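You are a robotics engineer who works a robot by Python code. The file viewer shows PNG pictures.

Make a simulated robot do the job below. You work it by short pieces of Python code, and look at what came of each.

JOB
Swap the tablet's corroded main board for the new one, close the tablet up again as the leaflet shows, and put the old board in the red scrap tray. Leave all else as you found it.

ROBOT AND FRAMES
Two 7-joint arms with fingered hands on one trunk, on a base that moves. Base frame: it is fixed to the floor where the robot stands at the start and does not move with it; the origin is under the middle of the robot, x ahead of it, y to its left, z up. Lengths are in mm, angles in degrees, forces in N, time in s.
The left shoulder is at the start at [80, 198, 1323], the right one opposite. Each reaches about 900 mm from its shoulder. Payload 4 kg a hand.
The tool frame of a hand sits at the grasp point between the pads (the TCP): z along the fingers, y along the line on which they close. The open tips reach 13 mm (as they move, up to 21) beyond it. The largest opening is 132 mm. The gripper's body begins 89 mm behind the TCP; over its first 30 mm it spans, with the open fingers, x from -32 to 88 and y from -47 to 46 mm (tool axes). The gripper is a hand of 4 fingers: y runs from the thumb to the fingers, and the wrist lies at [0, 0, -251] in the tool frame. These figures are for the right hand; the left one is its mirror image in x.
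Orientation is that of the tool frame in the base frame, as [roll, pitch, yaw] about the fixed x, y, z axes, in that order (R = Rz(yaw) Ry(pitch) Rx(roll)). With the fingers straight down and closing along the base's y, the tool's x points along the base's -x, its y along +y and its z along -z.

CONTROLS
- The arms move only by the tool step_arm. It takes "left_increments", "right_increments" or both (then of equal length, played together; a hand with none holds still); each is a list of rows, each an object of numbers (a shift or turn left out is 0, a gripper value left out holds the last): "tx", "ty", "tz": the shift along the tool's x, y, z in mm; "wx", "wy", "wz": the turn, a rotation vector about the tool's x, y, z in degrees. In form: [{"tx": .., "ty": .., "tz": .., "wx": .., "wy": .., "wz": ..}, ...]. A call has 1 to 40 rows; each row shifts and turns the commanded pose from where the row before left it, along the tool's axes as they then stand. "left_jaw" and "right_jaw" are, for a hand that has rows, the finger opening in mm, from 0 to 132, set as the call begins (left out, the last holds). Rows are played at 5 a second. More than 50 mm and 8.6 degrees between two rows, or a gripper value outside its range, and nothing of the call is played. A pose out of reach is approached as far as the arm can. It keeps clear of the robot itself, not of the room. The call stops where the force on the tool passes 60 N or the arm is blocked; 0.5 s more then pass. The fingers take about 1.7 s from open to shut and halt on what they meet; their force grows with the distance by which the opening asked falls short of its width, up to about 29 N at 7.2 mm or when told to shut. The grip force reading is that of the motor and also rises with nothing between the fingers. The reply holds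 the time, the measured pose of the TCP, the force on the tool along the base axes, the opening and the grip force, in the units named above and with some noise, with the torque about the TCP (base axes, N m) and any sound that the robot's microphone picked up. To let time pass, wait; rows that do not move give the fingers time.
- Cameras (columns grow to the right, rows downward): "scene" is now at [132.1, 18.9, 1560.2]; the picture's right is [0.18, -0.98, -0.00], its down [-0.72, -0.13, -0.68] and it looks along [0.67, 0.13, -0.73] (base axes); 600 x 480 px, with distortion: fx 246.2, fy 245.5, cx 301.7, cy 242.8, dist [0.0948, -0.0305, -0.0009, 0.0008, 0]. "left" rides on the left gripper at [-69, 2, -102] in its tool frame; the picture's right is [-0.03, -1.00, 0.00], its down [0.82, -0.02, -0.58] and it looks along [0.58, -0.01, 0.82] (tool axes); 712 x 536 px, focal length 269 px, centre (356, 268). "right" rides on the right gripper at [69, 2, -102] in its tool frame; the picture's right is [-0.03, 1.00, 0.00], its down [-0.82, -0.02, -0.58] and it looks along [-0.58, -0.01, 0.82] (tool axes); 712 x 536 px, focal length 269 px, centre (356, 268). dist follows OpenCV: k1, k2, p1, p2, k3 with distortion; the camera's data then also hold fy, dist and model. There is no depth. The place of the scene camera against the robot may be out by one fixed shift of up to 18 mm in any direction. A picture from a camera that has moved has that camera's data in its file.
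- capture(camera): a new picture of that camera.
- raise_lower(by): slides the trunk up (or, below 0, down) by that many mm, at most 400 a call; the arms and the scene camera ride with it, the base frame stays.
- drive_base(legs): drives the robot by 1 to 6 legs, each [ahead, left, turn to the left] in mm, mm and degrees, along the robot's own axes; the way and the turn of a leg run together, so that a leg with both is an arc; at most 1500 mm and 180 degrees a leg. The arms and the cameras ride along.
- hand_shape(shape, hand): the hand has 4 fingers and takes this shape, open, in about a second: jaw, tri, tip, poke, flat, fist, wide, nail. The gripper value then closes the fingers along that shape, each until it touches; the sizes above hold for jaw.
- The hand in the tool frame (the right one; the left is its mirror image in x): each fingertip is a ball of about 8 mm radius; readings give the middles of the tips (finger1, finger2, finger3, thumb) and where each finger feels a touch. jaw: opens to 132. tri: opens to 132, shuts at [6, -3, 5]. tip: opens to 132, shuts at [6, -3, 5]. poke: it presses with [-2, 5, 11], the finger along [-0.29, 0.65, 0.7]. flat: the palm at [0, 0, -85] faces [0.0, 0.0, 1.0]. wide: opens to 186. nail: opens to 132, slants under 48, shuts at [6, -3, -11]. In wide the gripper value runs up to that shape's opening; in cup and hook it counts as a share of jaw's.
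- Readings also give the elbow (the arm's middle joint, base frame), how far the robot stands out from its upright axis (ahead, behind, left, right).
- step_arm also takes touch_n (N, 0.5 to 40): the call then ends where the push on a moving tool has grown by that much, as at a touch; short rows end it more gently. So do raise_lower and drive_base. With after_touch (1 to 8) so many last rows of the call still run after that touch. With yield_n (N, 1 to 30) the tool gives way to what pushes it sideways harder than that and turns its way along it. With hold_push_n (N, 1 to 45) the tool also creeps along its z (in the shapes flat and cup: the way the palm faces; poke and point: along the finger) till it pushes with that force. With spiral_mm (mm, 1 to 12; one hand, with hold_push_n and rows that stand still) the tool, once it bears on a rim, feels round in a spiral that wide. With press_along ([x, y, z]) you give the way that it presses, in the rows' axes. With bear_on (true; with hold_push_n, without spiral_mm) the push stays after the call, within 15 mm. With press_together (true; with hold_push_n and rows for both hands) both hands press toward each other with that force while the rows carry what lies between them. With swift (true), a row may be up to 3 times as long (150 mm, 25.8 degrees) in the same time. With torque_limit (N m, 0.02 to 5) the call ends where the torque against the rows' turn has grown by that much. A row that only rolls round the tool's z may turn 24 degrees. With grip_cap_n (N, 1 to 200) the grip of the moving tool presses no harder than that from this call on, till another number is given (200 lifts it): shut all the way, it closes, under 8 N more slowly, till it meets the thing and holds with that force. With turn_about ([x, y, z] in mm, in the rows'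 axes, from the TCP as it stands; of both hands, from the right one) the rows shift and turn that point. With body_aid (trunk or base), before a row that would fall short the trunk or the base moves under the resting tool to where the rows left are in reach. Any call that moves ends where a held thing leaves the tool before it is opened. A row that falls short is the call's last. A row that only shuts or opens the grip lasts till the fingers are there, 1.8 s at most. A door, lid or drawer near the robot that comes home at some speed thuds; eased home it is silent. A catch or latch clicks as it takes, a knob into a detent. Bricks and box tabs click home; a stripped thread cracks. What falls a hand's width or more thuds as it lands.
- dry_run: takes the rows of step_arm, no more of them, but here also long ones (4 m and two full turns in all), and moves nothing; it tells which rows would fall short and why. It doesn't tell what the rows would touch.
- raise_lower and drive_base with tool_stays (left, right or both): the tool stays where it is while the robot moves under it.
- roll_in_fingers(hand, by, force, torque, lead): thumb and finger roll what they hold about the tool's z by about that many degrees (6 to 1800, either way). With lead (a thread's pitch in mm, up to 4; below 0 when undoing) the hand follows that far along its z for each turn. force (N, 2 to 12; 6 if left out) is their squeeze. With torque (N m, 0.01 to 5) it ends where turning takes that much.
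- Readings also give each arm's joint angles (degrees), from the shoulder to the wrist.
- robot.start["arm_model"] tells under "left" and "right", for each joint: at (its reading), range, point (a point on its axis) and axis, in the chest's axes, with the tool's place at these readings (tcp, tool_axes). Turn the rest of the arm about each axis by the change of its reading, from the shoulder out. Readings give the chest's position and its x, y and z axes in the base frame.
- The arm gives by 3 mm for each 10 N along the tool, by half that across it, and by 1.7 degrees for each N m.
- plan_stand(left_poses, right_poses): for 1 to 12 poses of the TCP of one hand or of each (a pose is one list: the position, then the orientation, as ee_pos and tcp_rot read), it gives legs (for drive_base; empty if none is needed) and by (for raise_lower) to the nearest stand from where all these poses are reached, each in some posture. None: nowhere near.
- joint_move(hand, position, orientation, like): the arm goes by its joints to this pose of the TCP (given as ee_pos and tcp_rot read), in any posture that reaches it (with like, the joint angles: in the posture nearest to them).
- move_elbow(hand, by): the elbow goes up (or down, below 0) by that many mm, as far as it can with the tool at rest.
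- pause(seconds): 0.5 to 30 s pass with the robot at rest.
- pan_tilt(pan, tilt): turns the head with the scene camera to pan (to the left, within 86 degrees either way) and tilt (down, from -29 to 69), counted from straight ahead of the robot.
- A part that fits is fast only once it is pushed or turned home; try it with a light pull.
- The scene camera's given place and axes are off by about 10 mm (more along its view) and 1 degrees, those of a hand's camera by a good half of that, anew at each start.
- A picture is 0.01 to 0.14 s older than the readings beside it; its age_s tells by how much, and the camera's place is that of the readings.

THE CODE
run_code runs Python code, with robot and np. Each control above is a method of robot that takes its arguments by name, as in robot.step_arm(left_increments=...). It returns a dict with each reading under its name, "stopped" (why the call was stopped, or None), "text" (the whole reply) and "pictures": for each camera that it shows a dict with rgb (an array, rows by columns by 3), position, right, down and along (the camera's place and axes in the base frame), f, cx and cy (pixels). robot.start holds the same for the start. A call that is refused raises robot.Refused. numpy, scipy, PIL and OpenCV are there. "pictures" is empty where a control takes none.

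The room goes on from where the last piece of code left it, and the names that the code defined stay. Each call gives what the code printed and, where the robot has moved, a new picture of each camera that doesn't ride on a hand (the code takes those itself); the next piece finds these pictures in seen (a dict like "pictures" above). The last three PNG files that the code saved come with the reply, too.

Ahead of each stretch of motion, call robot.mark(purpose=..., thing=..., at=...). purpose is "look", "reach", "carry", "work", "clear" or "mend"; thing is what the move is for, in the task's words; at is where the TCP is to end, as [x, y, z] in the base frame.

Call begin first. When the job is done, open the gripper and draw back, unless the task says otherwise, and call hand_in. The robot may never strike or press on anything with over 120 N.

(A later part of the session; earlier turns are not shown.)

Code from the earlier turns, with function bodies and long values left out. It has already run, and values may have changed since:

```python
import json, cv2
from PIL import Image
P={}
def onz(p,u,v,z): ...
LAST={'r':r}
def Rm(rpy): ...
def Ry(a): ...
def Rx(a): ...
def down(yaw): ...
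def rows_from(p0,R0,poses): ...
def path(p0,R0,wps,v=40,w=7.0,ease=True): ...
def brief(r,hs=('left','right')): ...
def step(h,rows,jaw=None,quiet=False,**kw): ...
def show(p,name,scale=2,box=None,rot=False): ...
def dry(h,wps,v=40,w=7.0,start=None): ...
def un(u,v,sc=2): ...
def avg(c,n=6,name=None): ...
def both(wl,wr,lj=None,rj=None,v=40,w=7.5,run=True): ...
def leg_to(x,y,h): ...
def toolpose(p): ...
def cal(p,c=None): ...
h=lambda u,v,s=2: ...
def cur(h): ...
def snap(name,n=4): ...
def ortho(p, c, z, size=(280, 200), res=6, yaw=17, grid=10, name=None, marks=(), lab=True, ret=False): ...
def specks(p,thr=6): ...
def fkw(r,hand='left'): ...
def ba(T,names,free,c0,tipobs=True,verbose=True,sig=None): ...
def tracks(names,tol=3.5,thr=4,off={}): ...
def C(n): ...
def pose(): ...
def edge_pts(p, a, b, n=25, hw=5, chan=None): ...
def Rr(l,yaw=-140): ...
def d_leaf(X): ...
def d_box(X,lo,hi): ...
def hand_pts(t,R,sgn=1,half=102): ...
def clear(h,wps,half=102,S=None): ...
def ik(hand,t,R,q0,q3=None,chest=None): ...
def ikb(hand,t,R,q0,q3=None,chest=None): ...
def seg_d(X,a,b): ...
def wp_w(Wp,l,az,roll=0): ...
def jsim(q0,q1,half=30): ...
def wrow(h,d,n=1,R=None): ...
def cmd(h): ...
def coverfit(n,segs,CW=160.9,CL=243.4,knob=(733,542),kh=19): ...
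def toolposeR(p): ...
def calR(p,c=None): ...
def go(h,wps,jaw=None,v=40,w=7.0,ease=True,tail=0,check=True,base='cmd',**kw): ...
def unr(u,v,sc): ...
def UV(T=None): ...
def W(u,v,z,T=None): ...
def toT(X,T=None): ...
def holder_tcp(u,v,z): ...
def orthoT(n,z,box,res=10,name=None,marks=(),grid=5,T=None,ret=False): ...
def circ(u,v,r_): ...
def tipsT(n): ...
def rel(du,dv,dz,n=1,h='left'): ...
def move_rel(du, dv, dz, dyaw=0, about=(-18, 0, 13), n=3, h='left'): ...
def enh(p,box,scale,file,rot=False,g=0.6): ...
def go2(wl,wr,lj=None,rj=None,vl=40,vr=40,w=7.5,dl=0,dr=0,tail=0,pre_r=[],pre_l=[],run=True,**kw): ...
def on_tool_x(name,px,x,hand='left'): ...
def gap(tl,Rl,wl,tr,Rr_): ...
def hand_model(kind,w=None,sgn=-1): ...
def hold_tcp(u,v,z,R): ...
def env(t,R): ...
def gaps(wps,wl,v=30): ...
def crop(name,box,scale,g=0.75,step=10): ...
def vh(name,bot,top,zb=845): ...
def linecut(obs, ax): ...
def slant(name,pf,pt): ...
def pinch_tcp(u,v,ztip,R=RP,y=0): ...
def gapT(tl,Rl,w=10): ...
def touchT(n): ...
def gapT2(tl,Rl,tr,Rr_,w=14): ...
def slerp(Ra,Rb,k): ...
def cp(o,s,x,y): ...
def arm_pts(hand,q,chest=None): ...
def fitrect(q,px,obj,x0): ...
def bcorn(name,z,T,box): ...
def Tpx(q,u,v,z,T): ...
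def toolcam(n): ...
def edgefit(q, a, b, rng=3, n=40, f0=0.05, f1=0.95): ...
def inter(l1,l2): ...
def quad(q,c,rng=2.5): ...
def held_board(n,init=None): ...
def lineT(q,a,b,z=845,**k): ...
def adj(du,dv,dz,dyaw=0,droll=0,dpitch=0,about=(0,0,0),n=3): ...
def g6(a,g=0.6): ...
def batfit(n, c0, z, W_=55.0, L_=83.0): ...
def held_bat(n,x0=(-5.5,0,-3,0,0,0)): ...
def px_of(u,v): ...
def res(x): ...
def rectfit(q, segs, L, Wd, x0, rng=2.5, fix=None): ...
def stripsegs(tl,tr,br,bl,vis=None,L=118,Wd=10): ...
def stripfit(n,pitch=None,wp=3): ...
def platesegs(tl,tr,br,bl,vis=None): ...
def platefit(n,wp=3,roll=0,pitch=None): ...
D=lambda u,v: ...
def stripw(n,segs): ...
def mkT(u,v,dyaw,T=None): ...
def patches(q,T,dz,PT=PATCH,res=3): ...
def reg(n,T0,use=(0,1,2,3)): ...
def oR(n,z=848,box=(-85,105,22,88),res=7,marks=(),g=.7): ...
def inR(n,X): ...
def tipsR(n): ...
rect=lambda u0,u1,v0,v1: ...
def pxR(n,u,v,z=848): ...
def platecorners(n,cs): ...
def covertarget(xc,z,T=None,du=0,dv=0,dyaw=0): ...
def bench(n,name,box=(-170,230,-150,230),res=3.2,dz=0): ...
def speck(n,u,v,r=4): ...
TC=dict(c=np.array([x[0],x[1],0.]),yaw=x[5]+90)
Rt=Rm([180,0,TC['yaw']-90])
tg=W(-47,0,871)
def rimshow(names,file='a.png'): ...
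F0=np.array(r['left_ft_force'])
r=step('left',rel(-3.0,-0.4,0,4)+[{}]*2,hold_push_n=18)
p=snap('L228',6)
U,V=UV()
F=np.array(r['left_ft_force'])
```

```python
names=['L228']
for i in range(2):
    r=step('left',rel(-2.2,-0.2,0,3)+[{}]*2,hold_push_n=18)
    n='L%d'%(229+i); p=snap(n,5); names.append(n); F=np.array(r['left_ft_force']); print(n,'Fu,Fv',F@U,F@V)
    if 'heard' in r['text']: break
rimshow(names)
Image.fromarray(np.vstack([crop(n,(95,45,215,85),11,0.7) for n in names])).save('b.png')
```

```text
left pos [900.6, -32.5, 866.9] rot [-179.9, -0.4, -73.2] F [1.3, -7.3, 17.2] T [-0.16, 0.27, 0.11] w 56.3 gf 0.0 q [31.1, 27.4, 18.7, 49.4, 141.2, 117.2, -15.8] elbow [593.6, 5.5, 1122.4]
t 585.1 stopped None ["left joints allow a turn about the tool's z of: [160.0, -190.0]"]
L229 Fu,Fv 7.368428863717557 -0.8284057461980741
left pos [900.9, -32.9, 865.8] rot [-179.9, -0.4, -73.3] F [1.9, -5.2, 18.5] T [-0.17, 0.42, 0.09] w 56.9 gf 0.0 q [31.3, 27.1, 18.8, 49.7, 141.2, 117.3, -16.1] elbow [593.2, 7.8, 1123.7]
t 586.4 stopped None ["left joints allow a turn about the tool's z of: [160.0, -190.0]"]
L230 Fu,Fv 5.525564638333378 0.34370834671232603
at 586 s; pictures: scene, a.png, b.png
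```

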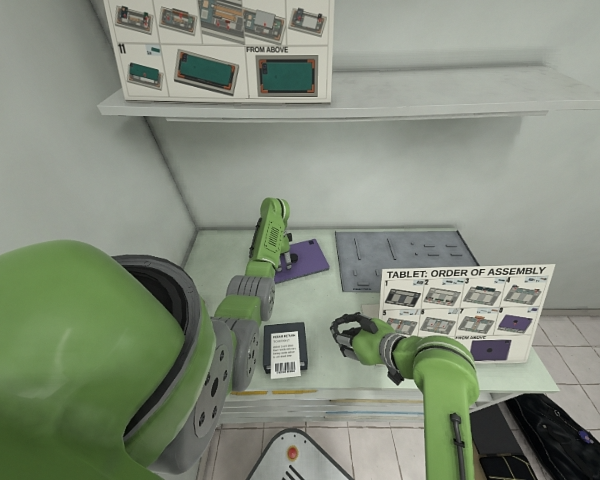

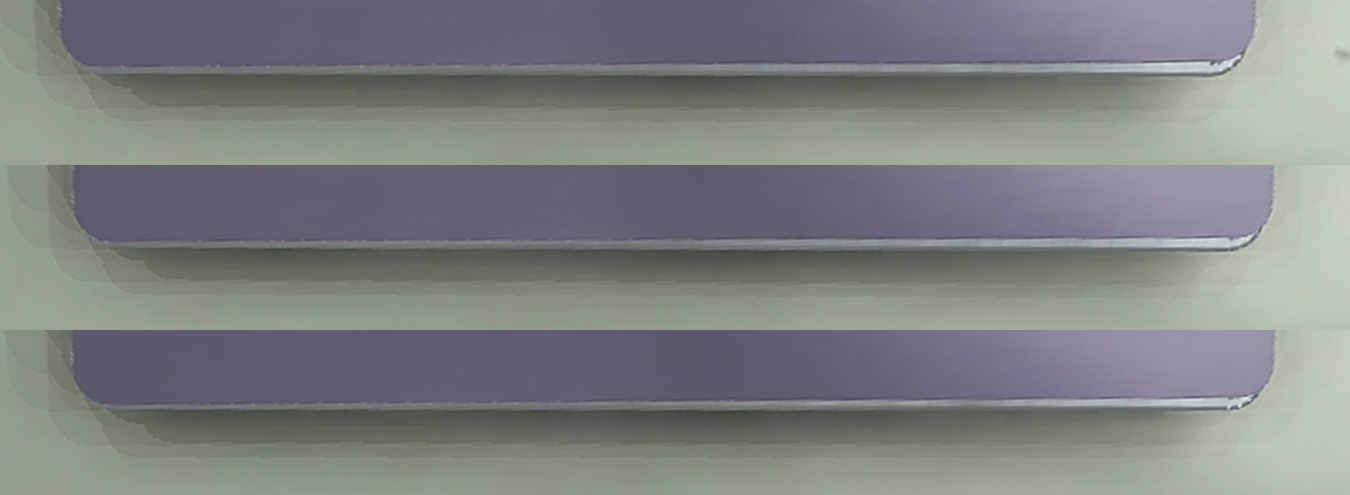

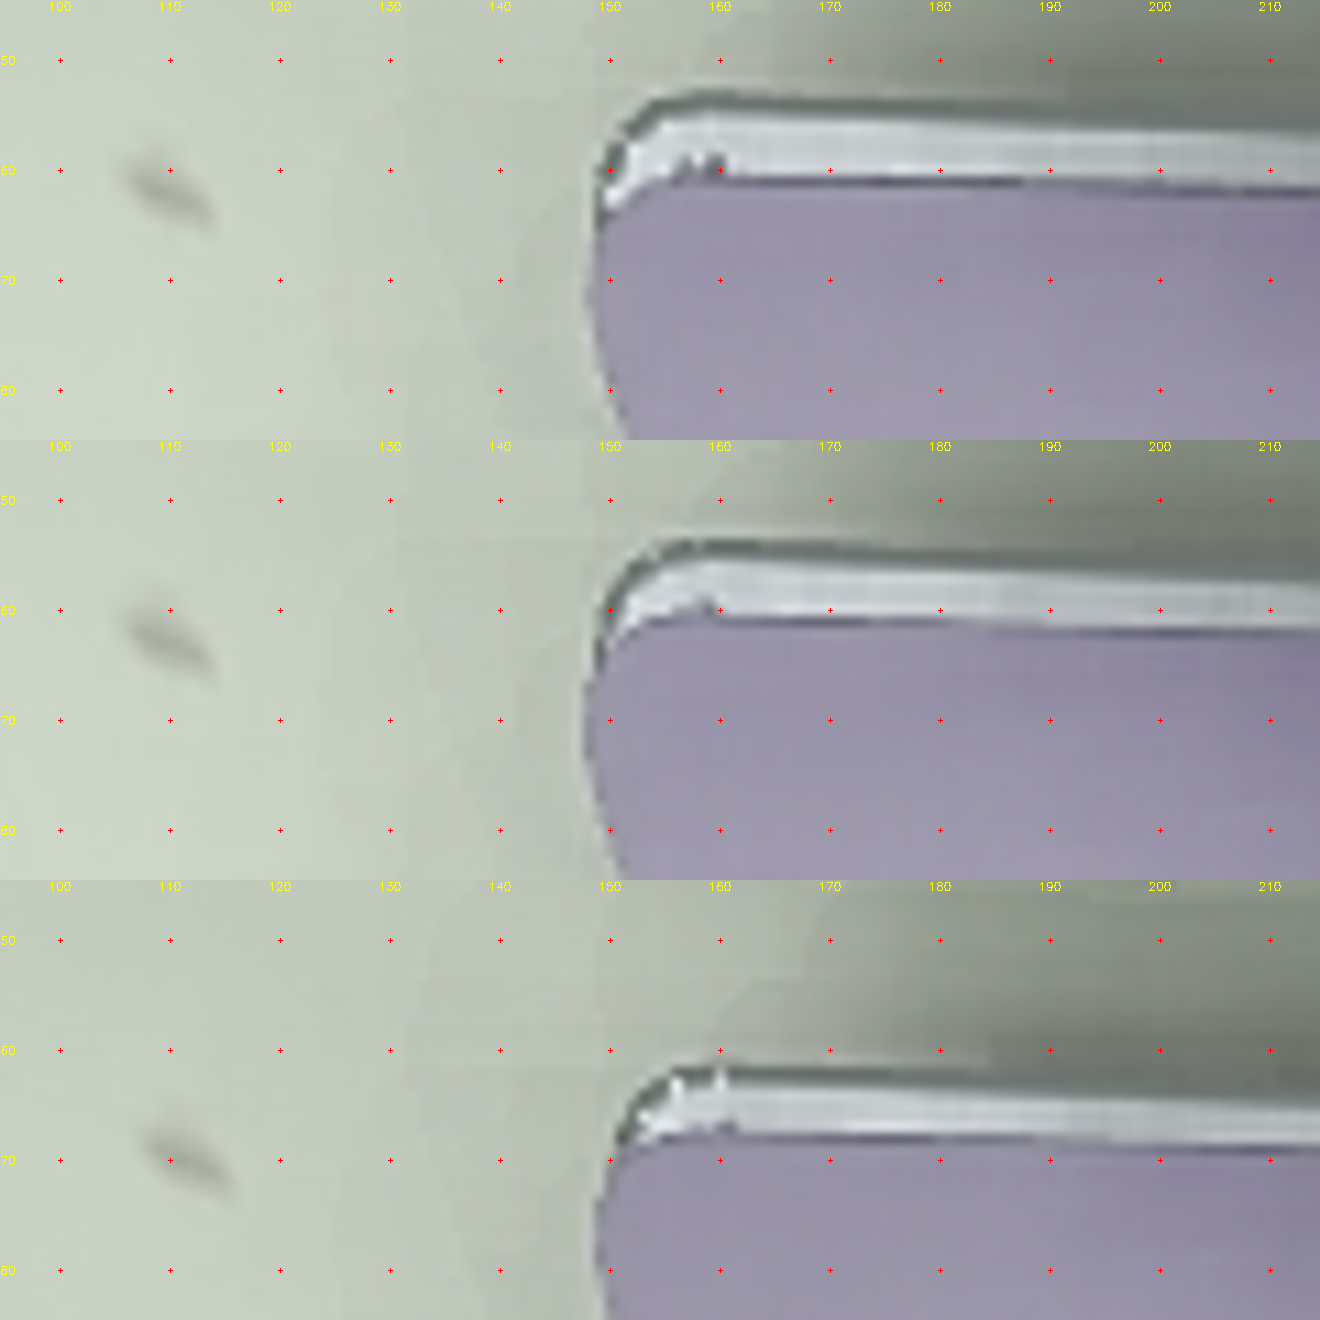

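```python
def expo(n,dzt=14.0,plot=None):
    q=C(n); t,R=toolpose(P[n]); z=t[2]-dzt; out=[]; prof=[]
    for v0,v1 in((-70,-58),(-6,6),(58,70)):
        im=ortho(q,TC['c'],z,(-130,-112,v0,v1),20,TC['yaw'],ret=True).astype(float).mean(0)
        u=-130+(np.arange(len(im))+.5)/20; g=im.mean(1); pu=(im[:,2]-im[:,1])
        lo=np.median(pu[:60]); hi=np.median(pu[-40:]); 
        gg=np.gradient(cv2.GaussianBlur(im[:,1][None],(0,0),3)[0]); i1=gg[:-10].argmin(); i0=gg[max(i1-80,5):i1].argmax()+max(i1-80,5)
        out.append(round(u[i1]-u[i0],2)); prof.append(im)
    return out
for n in ['L225','L227','L228','L229','L230']: print(n,expo(n))
print('L226',expo('L226',19.7))
def spk(n,uv):
    return toT(onz(C(n),*speck(n,*uv,r=6),840))[:2]
```

```text
L225 [np.float64(1.35), np.float64(1.6), np.float64(1.15)]
L227 [np.float64(1.3), np.float64(1.6), np.float64(1.1)]
L228 [np.float64(1.3), np.float64(1.5), np.float64(0.95)]
L229 [np.float64(1.15), np.float64(1.3), np.float64(0.75)]
L230 [np.float64(1.05), np.float64(1.15), np.float64(0.65)]
L226 [np.float64(1.3), np.float64(1.6), np.float64(1.05)]
at 586 s; pictures: none, as the robot has not moved
```

```python
names=['L230']
for i in range(2):
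    r=step('left',rel(-3.0,0,0,6)+[{}]*3,hold_push_n=24)
    n='L%d'%(231+i); p=snap(n,5); names.append(n); F=np.array(r['left_ft_force']); ex=expo(n); print(n,'Fu,Fv',F@U,F@V,ex)
    if 'heard' in r['text'] or ex[1]<0.6: break
rimshow(names)
Image.fromarray(np.vstack([crop(n,(95,55,215,95),11,0.7) for n in names])).save('b.png'); show(p,'c.png',2)
```

```text
left pos [900.8, -32.4, 865.9] rot [180.0, -0.8, -73.0] F [2.8, -9.1, 23.3] T [-0.26, 0.62, 0.29] w 56.6 gf 0.0 q [31.6, 27.3, 18.7, 49.5, 141.6, 117.1, -16.1] elbow [593.4, 10.2, 1124.1]
t 588.7 stopped None ["left joints allow a turn about the tool's z of: [160.0, -190.0]"]
L231 Fu,Fv 9.520523535021 0.09814081266840868 [np.float64(1.0), np.float64(1.2), np.float64(0.65)]
left pos [899.3, -28.1, 866.6] rot [180.0, -0.6, -73.2] F [0.2, -8.8, 25.4] T [-0.11, 0.53, 0.17] w 56.6 gf 0.0 q [31.8, 27.1, 18.8, 49.6, 141.3, 117.3, -16.5] elbow [596.0, 9.9, 1120.5]
t 590.9 stopped None ["left joints allow a turn about the tool's z of: [160.0, -190.0]"]
L232 Fu,Fv 8.493928198667255 -2.309368692063969 [np.float64(1.0), np.float64(1.35), np.float64(0.9)]
at 591 s; pictures: scene, a.png, b.png, c.png
```

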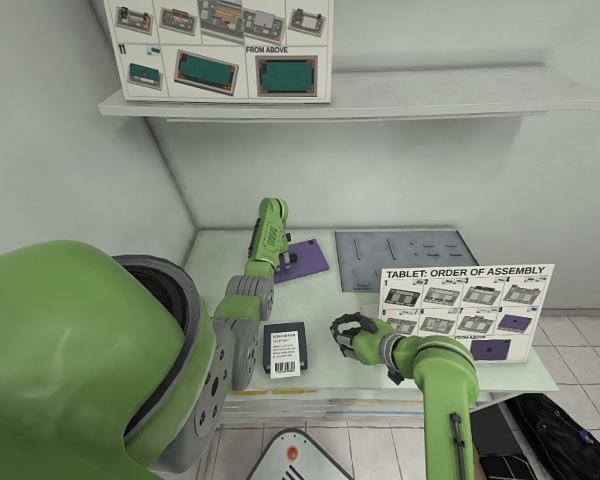

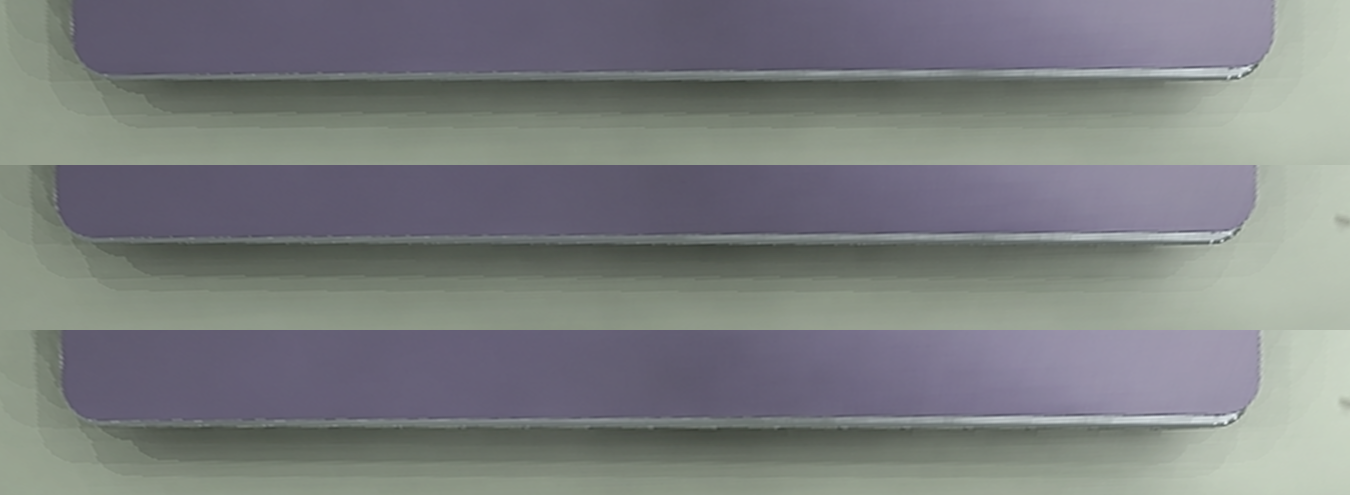

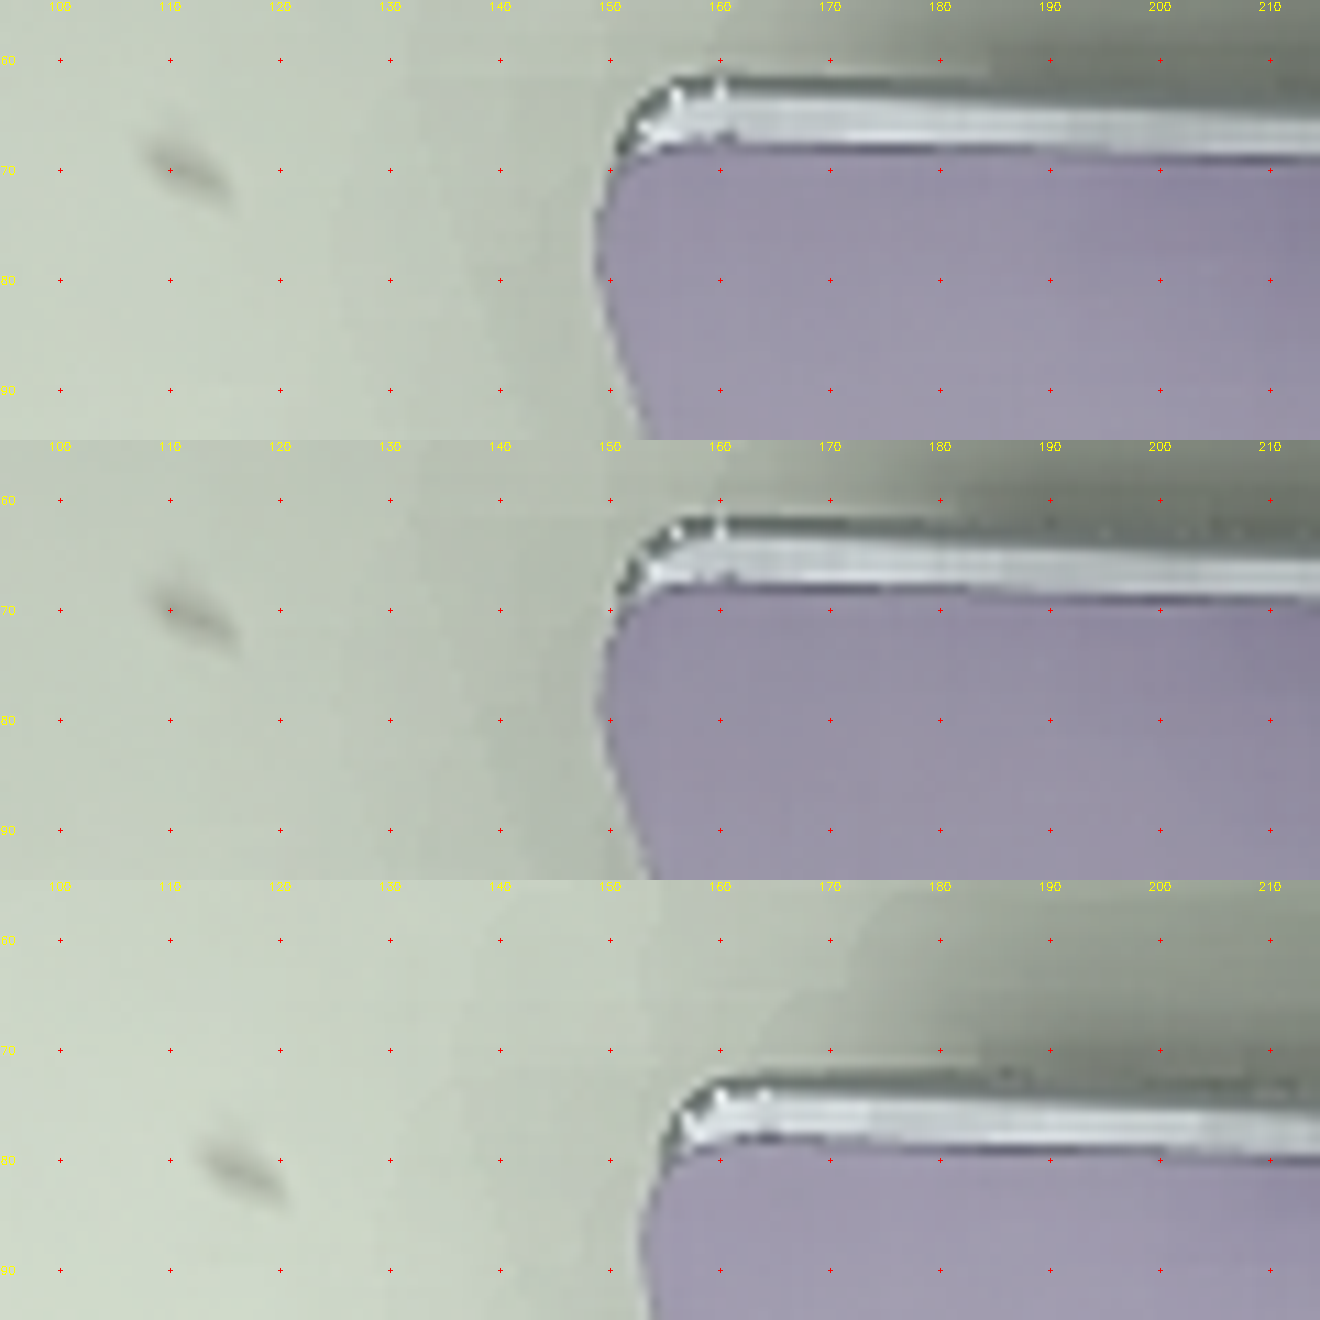

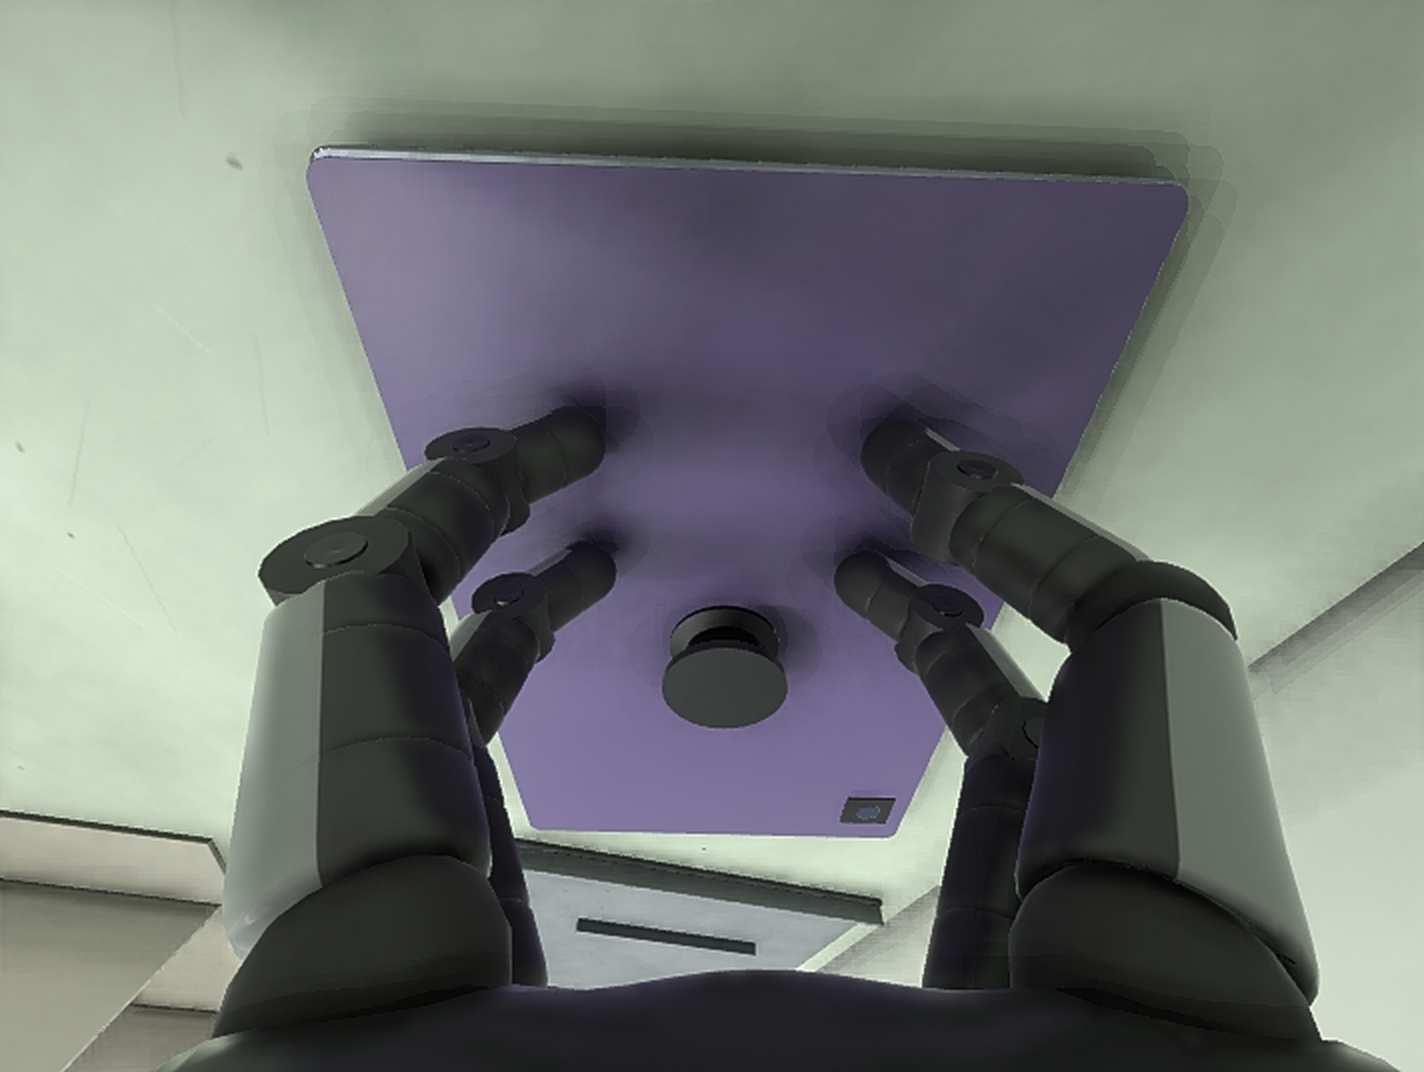

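```python
print(toT(cmd('left')),toT(cur('left')[0]))
r=step('left',rel(3.0,-0.5,2.5)+rel(2.5,-0.5,4)+rel(0.5,0,4)+rel(0,0,5)+[{}])
r=robot.pause(seconds=1.5); LAST['r']=r; brief(r,('left',))
p=snap('L233',8); t,R=toolpose(p); print(toT(t)); print(expo('L233',t[2]-852))
Image.fromarray(np.vstack([crop(n,(115,45,235,85),11,0.7) for n in ('L226','L233')])).save('a.png')
Image.fromarray(np.vstack([crop(n,(495,55,615,95),11,0.7) for n in ('L226','L233')])).save('b.png')
```

```text
[-59.95  -2.64 850.95] [-55.04   1.2  865.59]
left pos [896.1, -28.1, 867.7] rot [-179.9, -0.2, -73.4] F [0.7, -0.1, -0.1] T [0.03, -0.04, 0.01] w 56.1 gf 0.0 q [31.2, 25.1, 20.6, 51.3, 139.5, 119.3, -17.3] elbow [586.9, 10.3, 1121.0]
t 592.4 stopped None ["left joints allow a turn about the tool's z of: [160.0, -190.0]"]
left pos [896.6, -28.1, 868.0] rot [-179.9, -0.2, -73.4] F [-1.2, -0.1, 0.2] T [0.05, 0.01, 0.0] w 56.5 gf 0.1 q [31.3, 25.1, 20.6, 51.3, 139.5, 119.3, -17.4] elbow [586.9, 10.3, 1121.0]
t 593.9 stopped None []
[-54.58  -2.72 867.03]
[np.float64(1.05), np.float64(1.25), np.float64(0.65)]
at 594 s; pictures: scene, a.png, b.png
```

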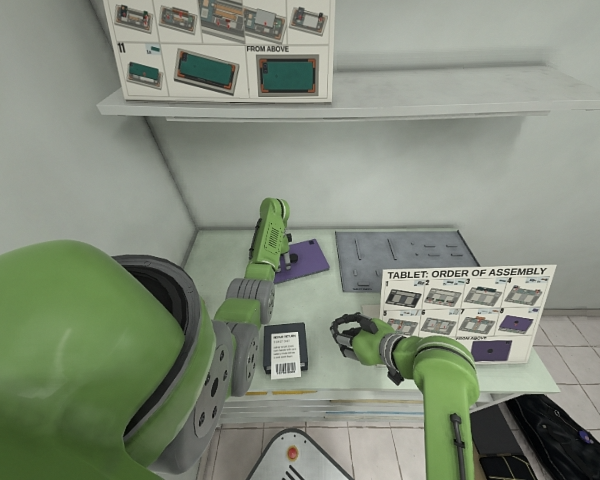

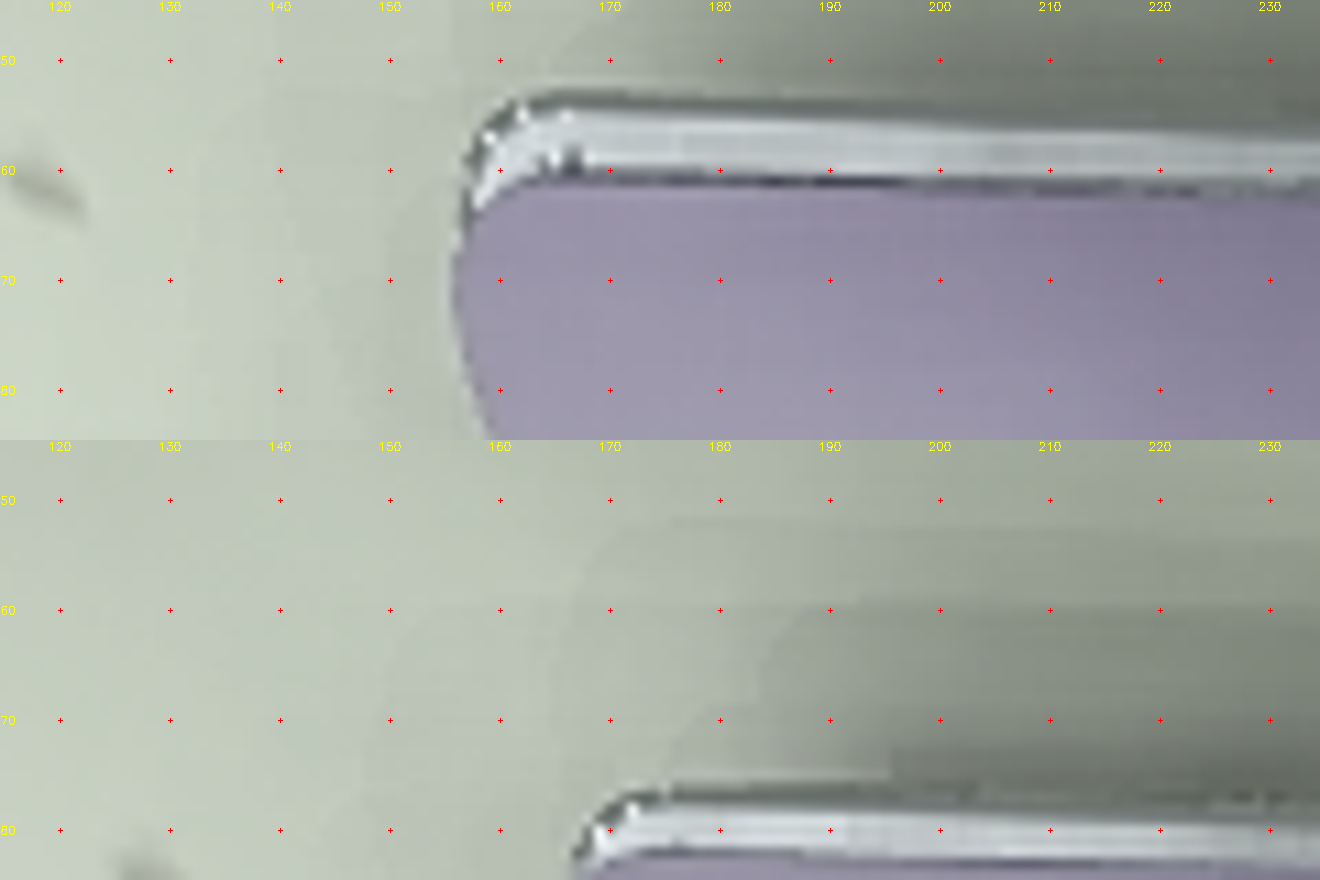

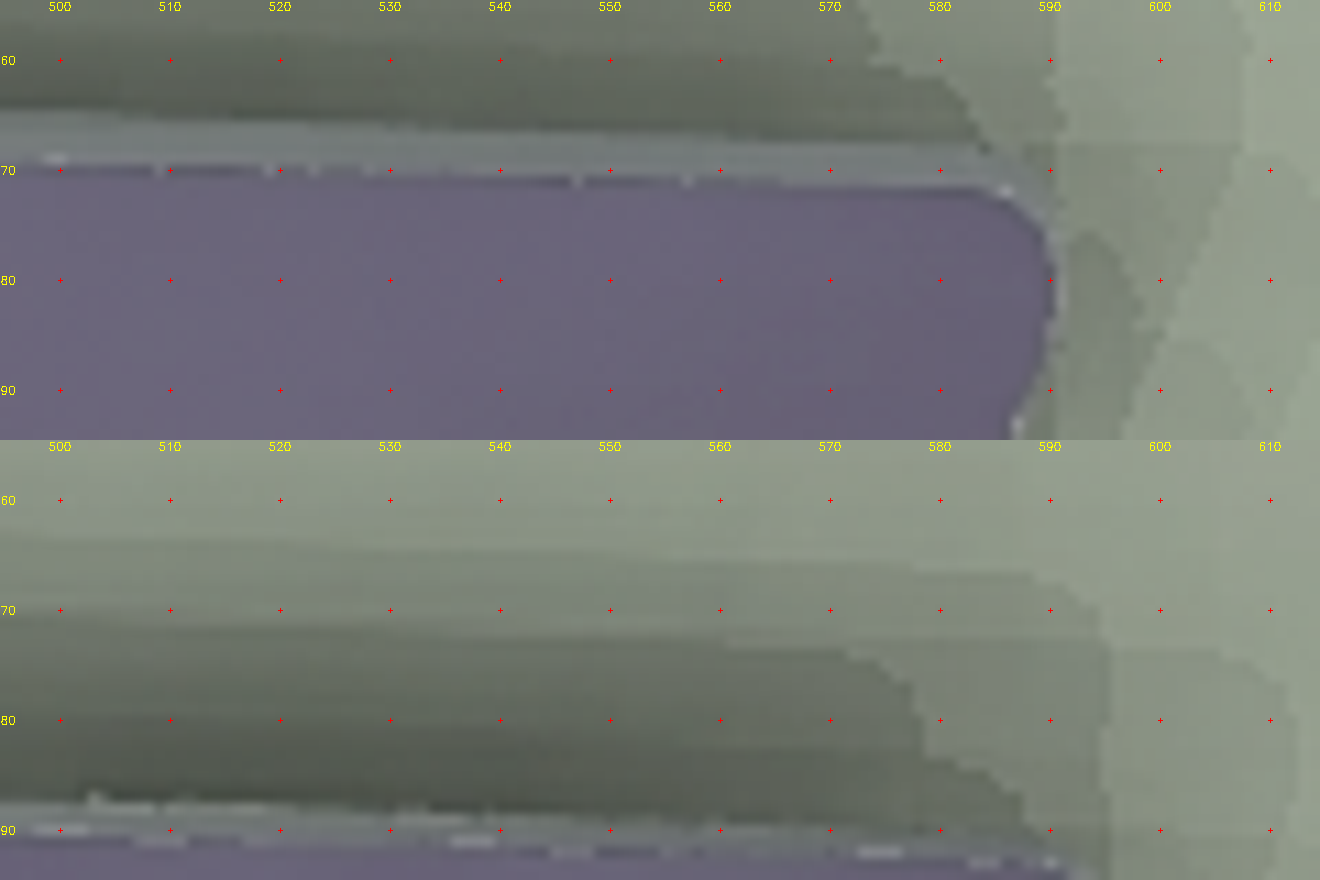

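```python
print(LAST['r']['text'][:1500])
from PIL import Image
for c in ['scene','left']:
    r=robot.capture(camera=c)
    Image.fromarray(r['pictures'][c]['rgb']).resize((1200,960) if c=='scene' else (1424,1072),Image.LANCZOS).save(f'/tmp/fin_{c}.png')
```

```text
time_s: 593.9
left_ee_pos: [896.6, -28.1, 868.0]
left_tcp_rot: [-179.9, -0.2, -73.4]
left_ft_force: [-1.2, -0.1, 0.2]
left_mean force: [-0.06, -0.17, 0.05]
left_ft_torque: [0.05, 0.01, 0.0]
left_grip_width: 56.5
left_grip_force: 0.1
left_shape: jaw
left_fingertips: [[-17.1, 35.9, 5.3], [17.8, 35.4, 5.8], [17.3, -35.6, 6.8], [-19.1, -36.1, 4.9]]
left_joint angles: [31.3, 25.1, 20.6, 51.3, 139.5, 119.3, -17.4]
left_elbow: [586.9, 10.3, 1121.0]
right_ee_pos: [561.7, -202.8, 1024.1]
right_tcp_rot: [179.9, 45.1, -139.7]
right_ft_force: [-0.1, 0.0, -0.2]
right_mean force: [0.03, 0.04, -0.08]
right_ft_torque: [-0.02, 0.01, -0.02]
right_grip_width: 0.2
right_grip_force: 10.3
right_shape: tip
right_fingertips: [[17.0, 4.4, 4.4], [-18.3, 5.3, 6.3], [-18.4, -5.6, 5.9], [17.6, -7.8, 4.0]]
right_joint angles: [-30.6, -32.0, 55.5, 96.3, 64.4, -104.2, -97.3]
right_elbow: [140.0, -281.8, 1085.1]
trunk travel left (down, up): [-773.0, 67.0]
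robot x, y, heading: [191.9, -73.6, -37.7]
stands out: [593.0, 275.0, 544.0, 320.0]
chest position: [192.3, -74.6, 1363.8]
chest axes: [[0.7898, -0.6134, -0.0019], [0.6134, 0.7898, -0.0011], [0.0022, -0.0003, 1.0]]
head pan, tilt: [36.0, 48.1]
at 594 s; pictures: fin_scene.png, fin_left.png
```

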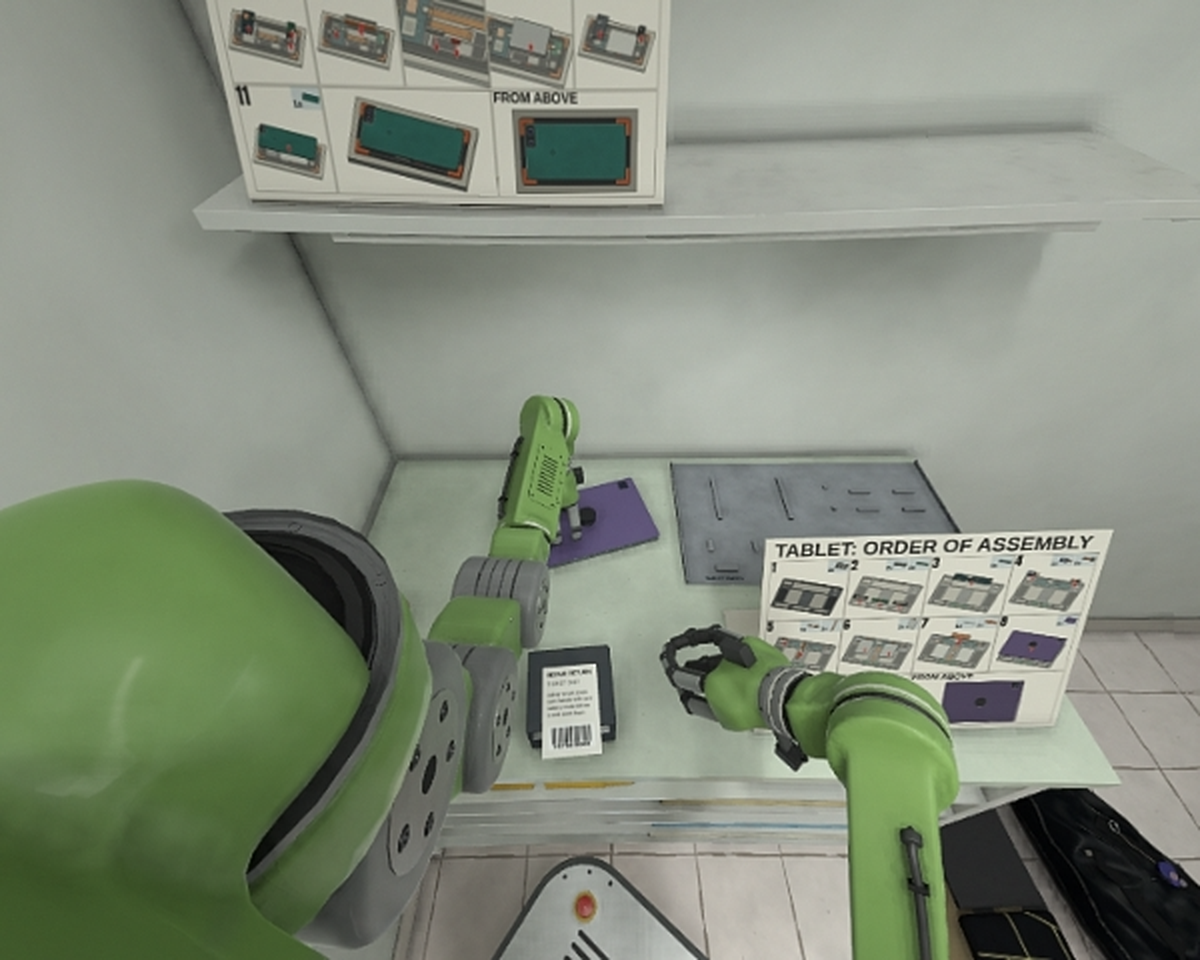

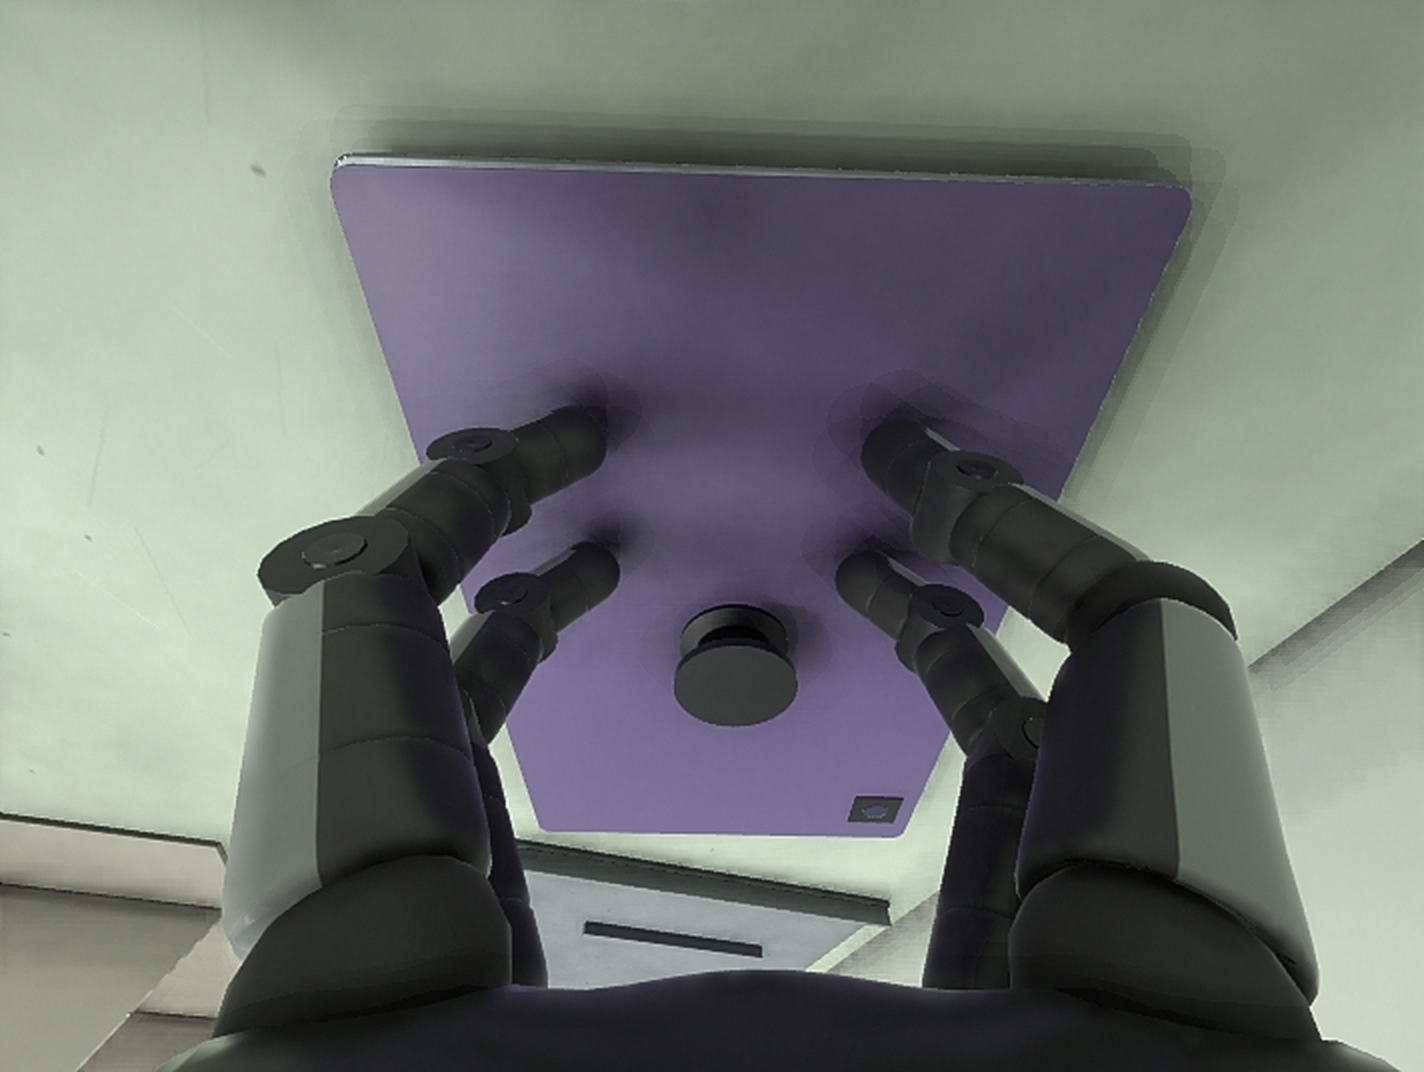

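```python
r=robot.pause(seconds=6); LAST['r']=r; brief(r,('left',))
snap('L234')
print(expo('L233'),expo('L234'))
```

```text
left pos [896.6, -28.1, 867.8] rot [-179.9, -0.2, -73.4] F [-0.4, -0.5, 0.3] T [0.04, 0.0, 0.02] w 56.5 gf 0.0 q [31.3, 25.1, 20.5, 51.3, 139.6, 119.2, -17.3] elbow [586.9, 10.3, 1121.0]
t 599.9 stopped None []
[np.float64(1.0), np.float64(1.2), np.float64(0.75)] [np.float64(1.05), np.float64(1.25), np.float64(0.85)]
at 600 s; pictures: scene
```

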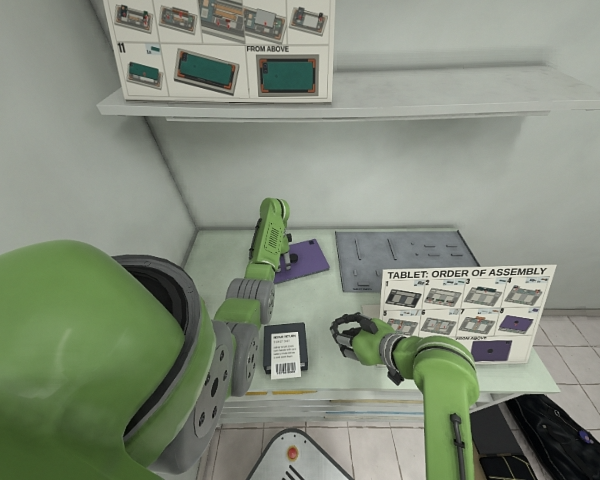

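```python
p0=cmd('left'); R0=cur('left')[1]
wl=[(p0+np.array([0,0,22.]),None),(p0+np.array([-8,6,55.]),None),((800,25,985),None),((720,70,1000),None)]
rows=rows_from(p0,R0,path(p0,R0,wl,30,7.0))+[{}]
t=robot.dry_run(left_increments=rows)['text']; print(len(rows),t[:600])
if 'every row is in reach' in t:
    robot.mark(purpose='clear',thing='tablet',at=[720,70,1000])
    r=robot.step_arm(left_increments=rows,right_increments=[{}]*len(rows),left_jaw=70,right_jaw=70)
    LAST['r']=r; brief(r)
    r=robot.pause(seconds=4); LAST['r']=r; brief(r)
    snap('L235'); show(P['L235'],'/tmp/L235.png',2)
    r=robot.capture(camera='scene'); show(r['pictures']['scene'],'/tmp/S235.png',2)
```

```text
12 every row is in reach
left fingertips at the last pose, as now bent (base frame): [[681.0, 78.0, 994.0], [691.0, 43.0, 994.0], [760.0, 64.0, 993.0], [750.0, 99.0, 994.0]]
left pos [719.7, 72.9, 1000.6] rot [-179.9, -0.2, -73.5] F [-0.4, -0.2, -0.2] T [-0.01, -0.03, 0.01] w 69.8 gf 0.0 q [44.5, -32.8, 80.3, 69.2, 111.2, 158.1, -59.0] elbow [429.5, 36.9, 1144.4]
right pos [560.5, -202.0, 1023.9] rot [179.9, 45.1, -139.8] F [0.5, 0.3, -0.5] T [-0.01, 0.03, 0.02] w 69.5 gf 0.3 q [-30.5, -27.9, 47.6, 100.1, 64.5, -104.3, -97.3] elbow [143.5, -281.8, 1081.9]
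t 602.6 stopped None ["left joints allow a turn about the tool's z of: [30.0, -230.0]", "right joints allow a turn about the tool's z of: [280.0, -80.0]"]
left pos [719.7, 72.9, 1000.7] rot [-179.9, -0.2, -73.4] F [0.0, -0.8, 0.3] T [0.0, 0.01, 0.02] w 69.8 gf 0.1 q [44.5, -32.8, 80.3, 69.1, 111.2, 158.1, -59.0] elbow [431.1, 37.9, 1146.7]
right pos [560.4, -202.0, 1024.0] rot [179.9, 45.1, -139.7] F [0.5, -0.7, -0.3] T [-0.01, 0.02, 0.0] w 69.5 gf 0.1 q [-30.5, -27.9, 47.6, 100.1, 64.5, -104.3, -97.3] elbow [143.5, -281.8, 1081.9]
t 606.6 stopped None []
at 607 s; pictures: scene, L235.png, S235.png
```

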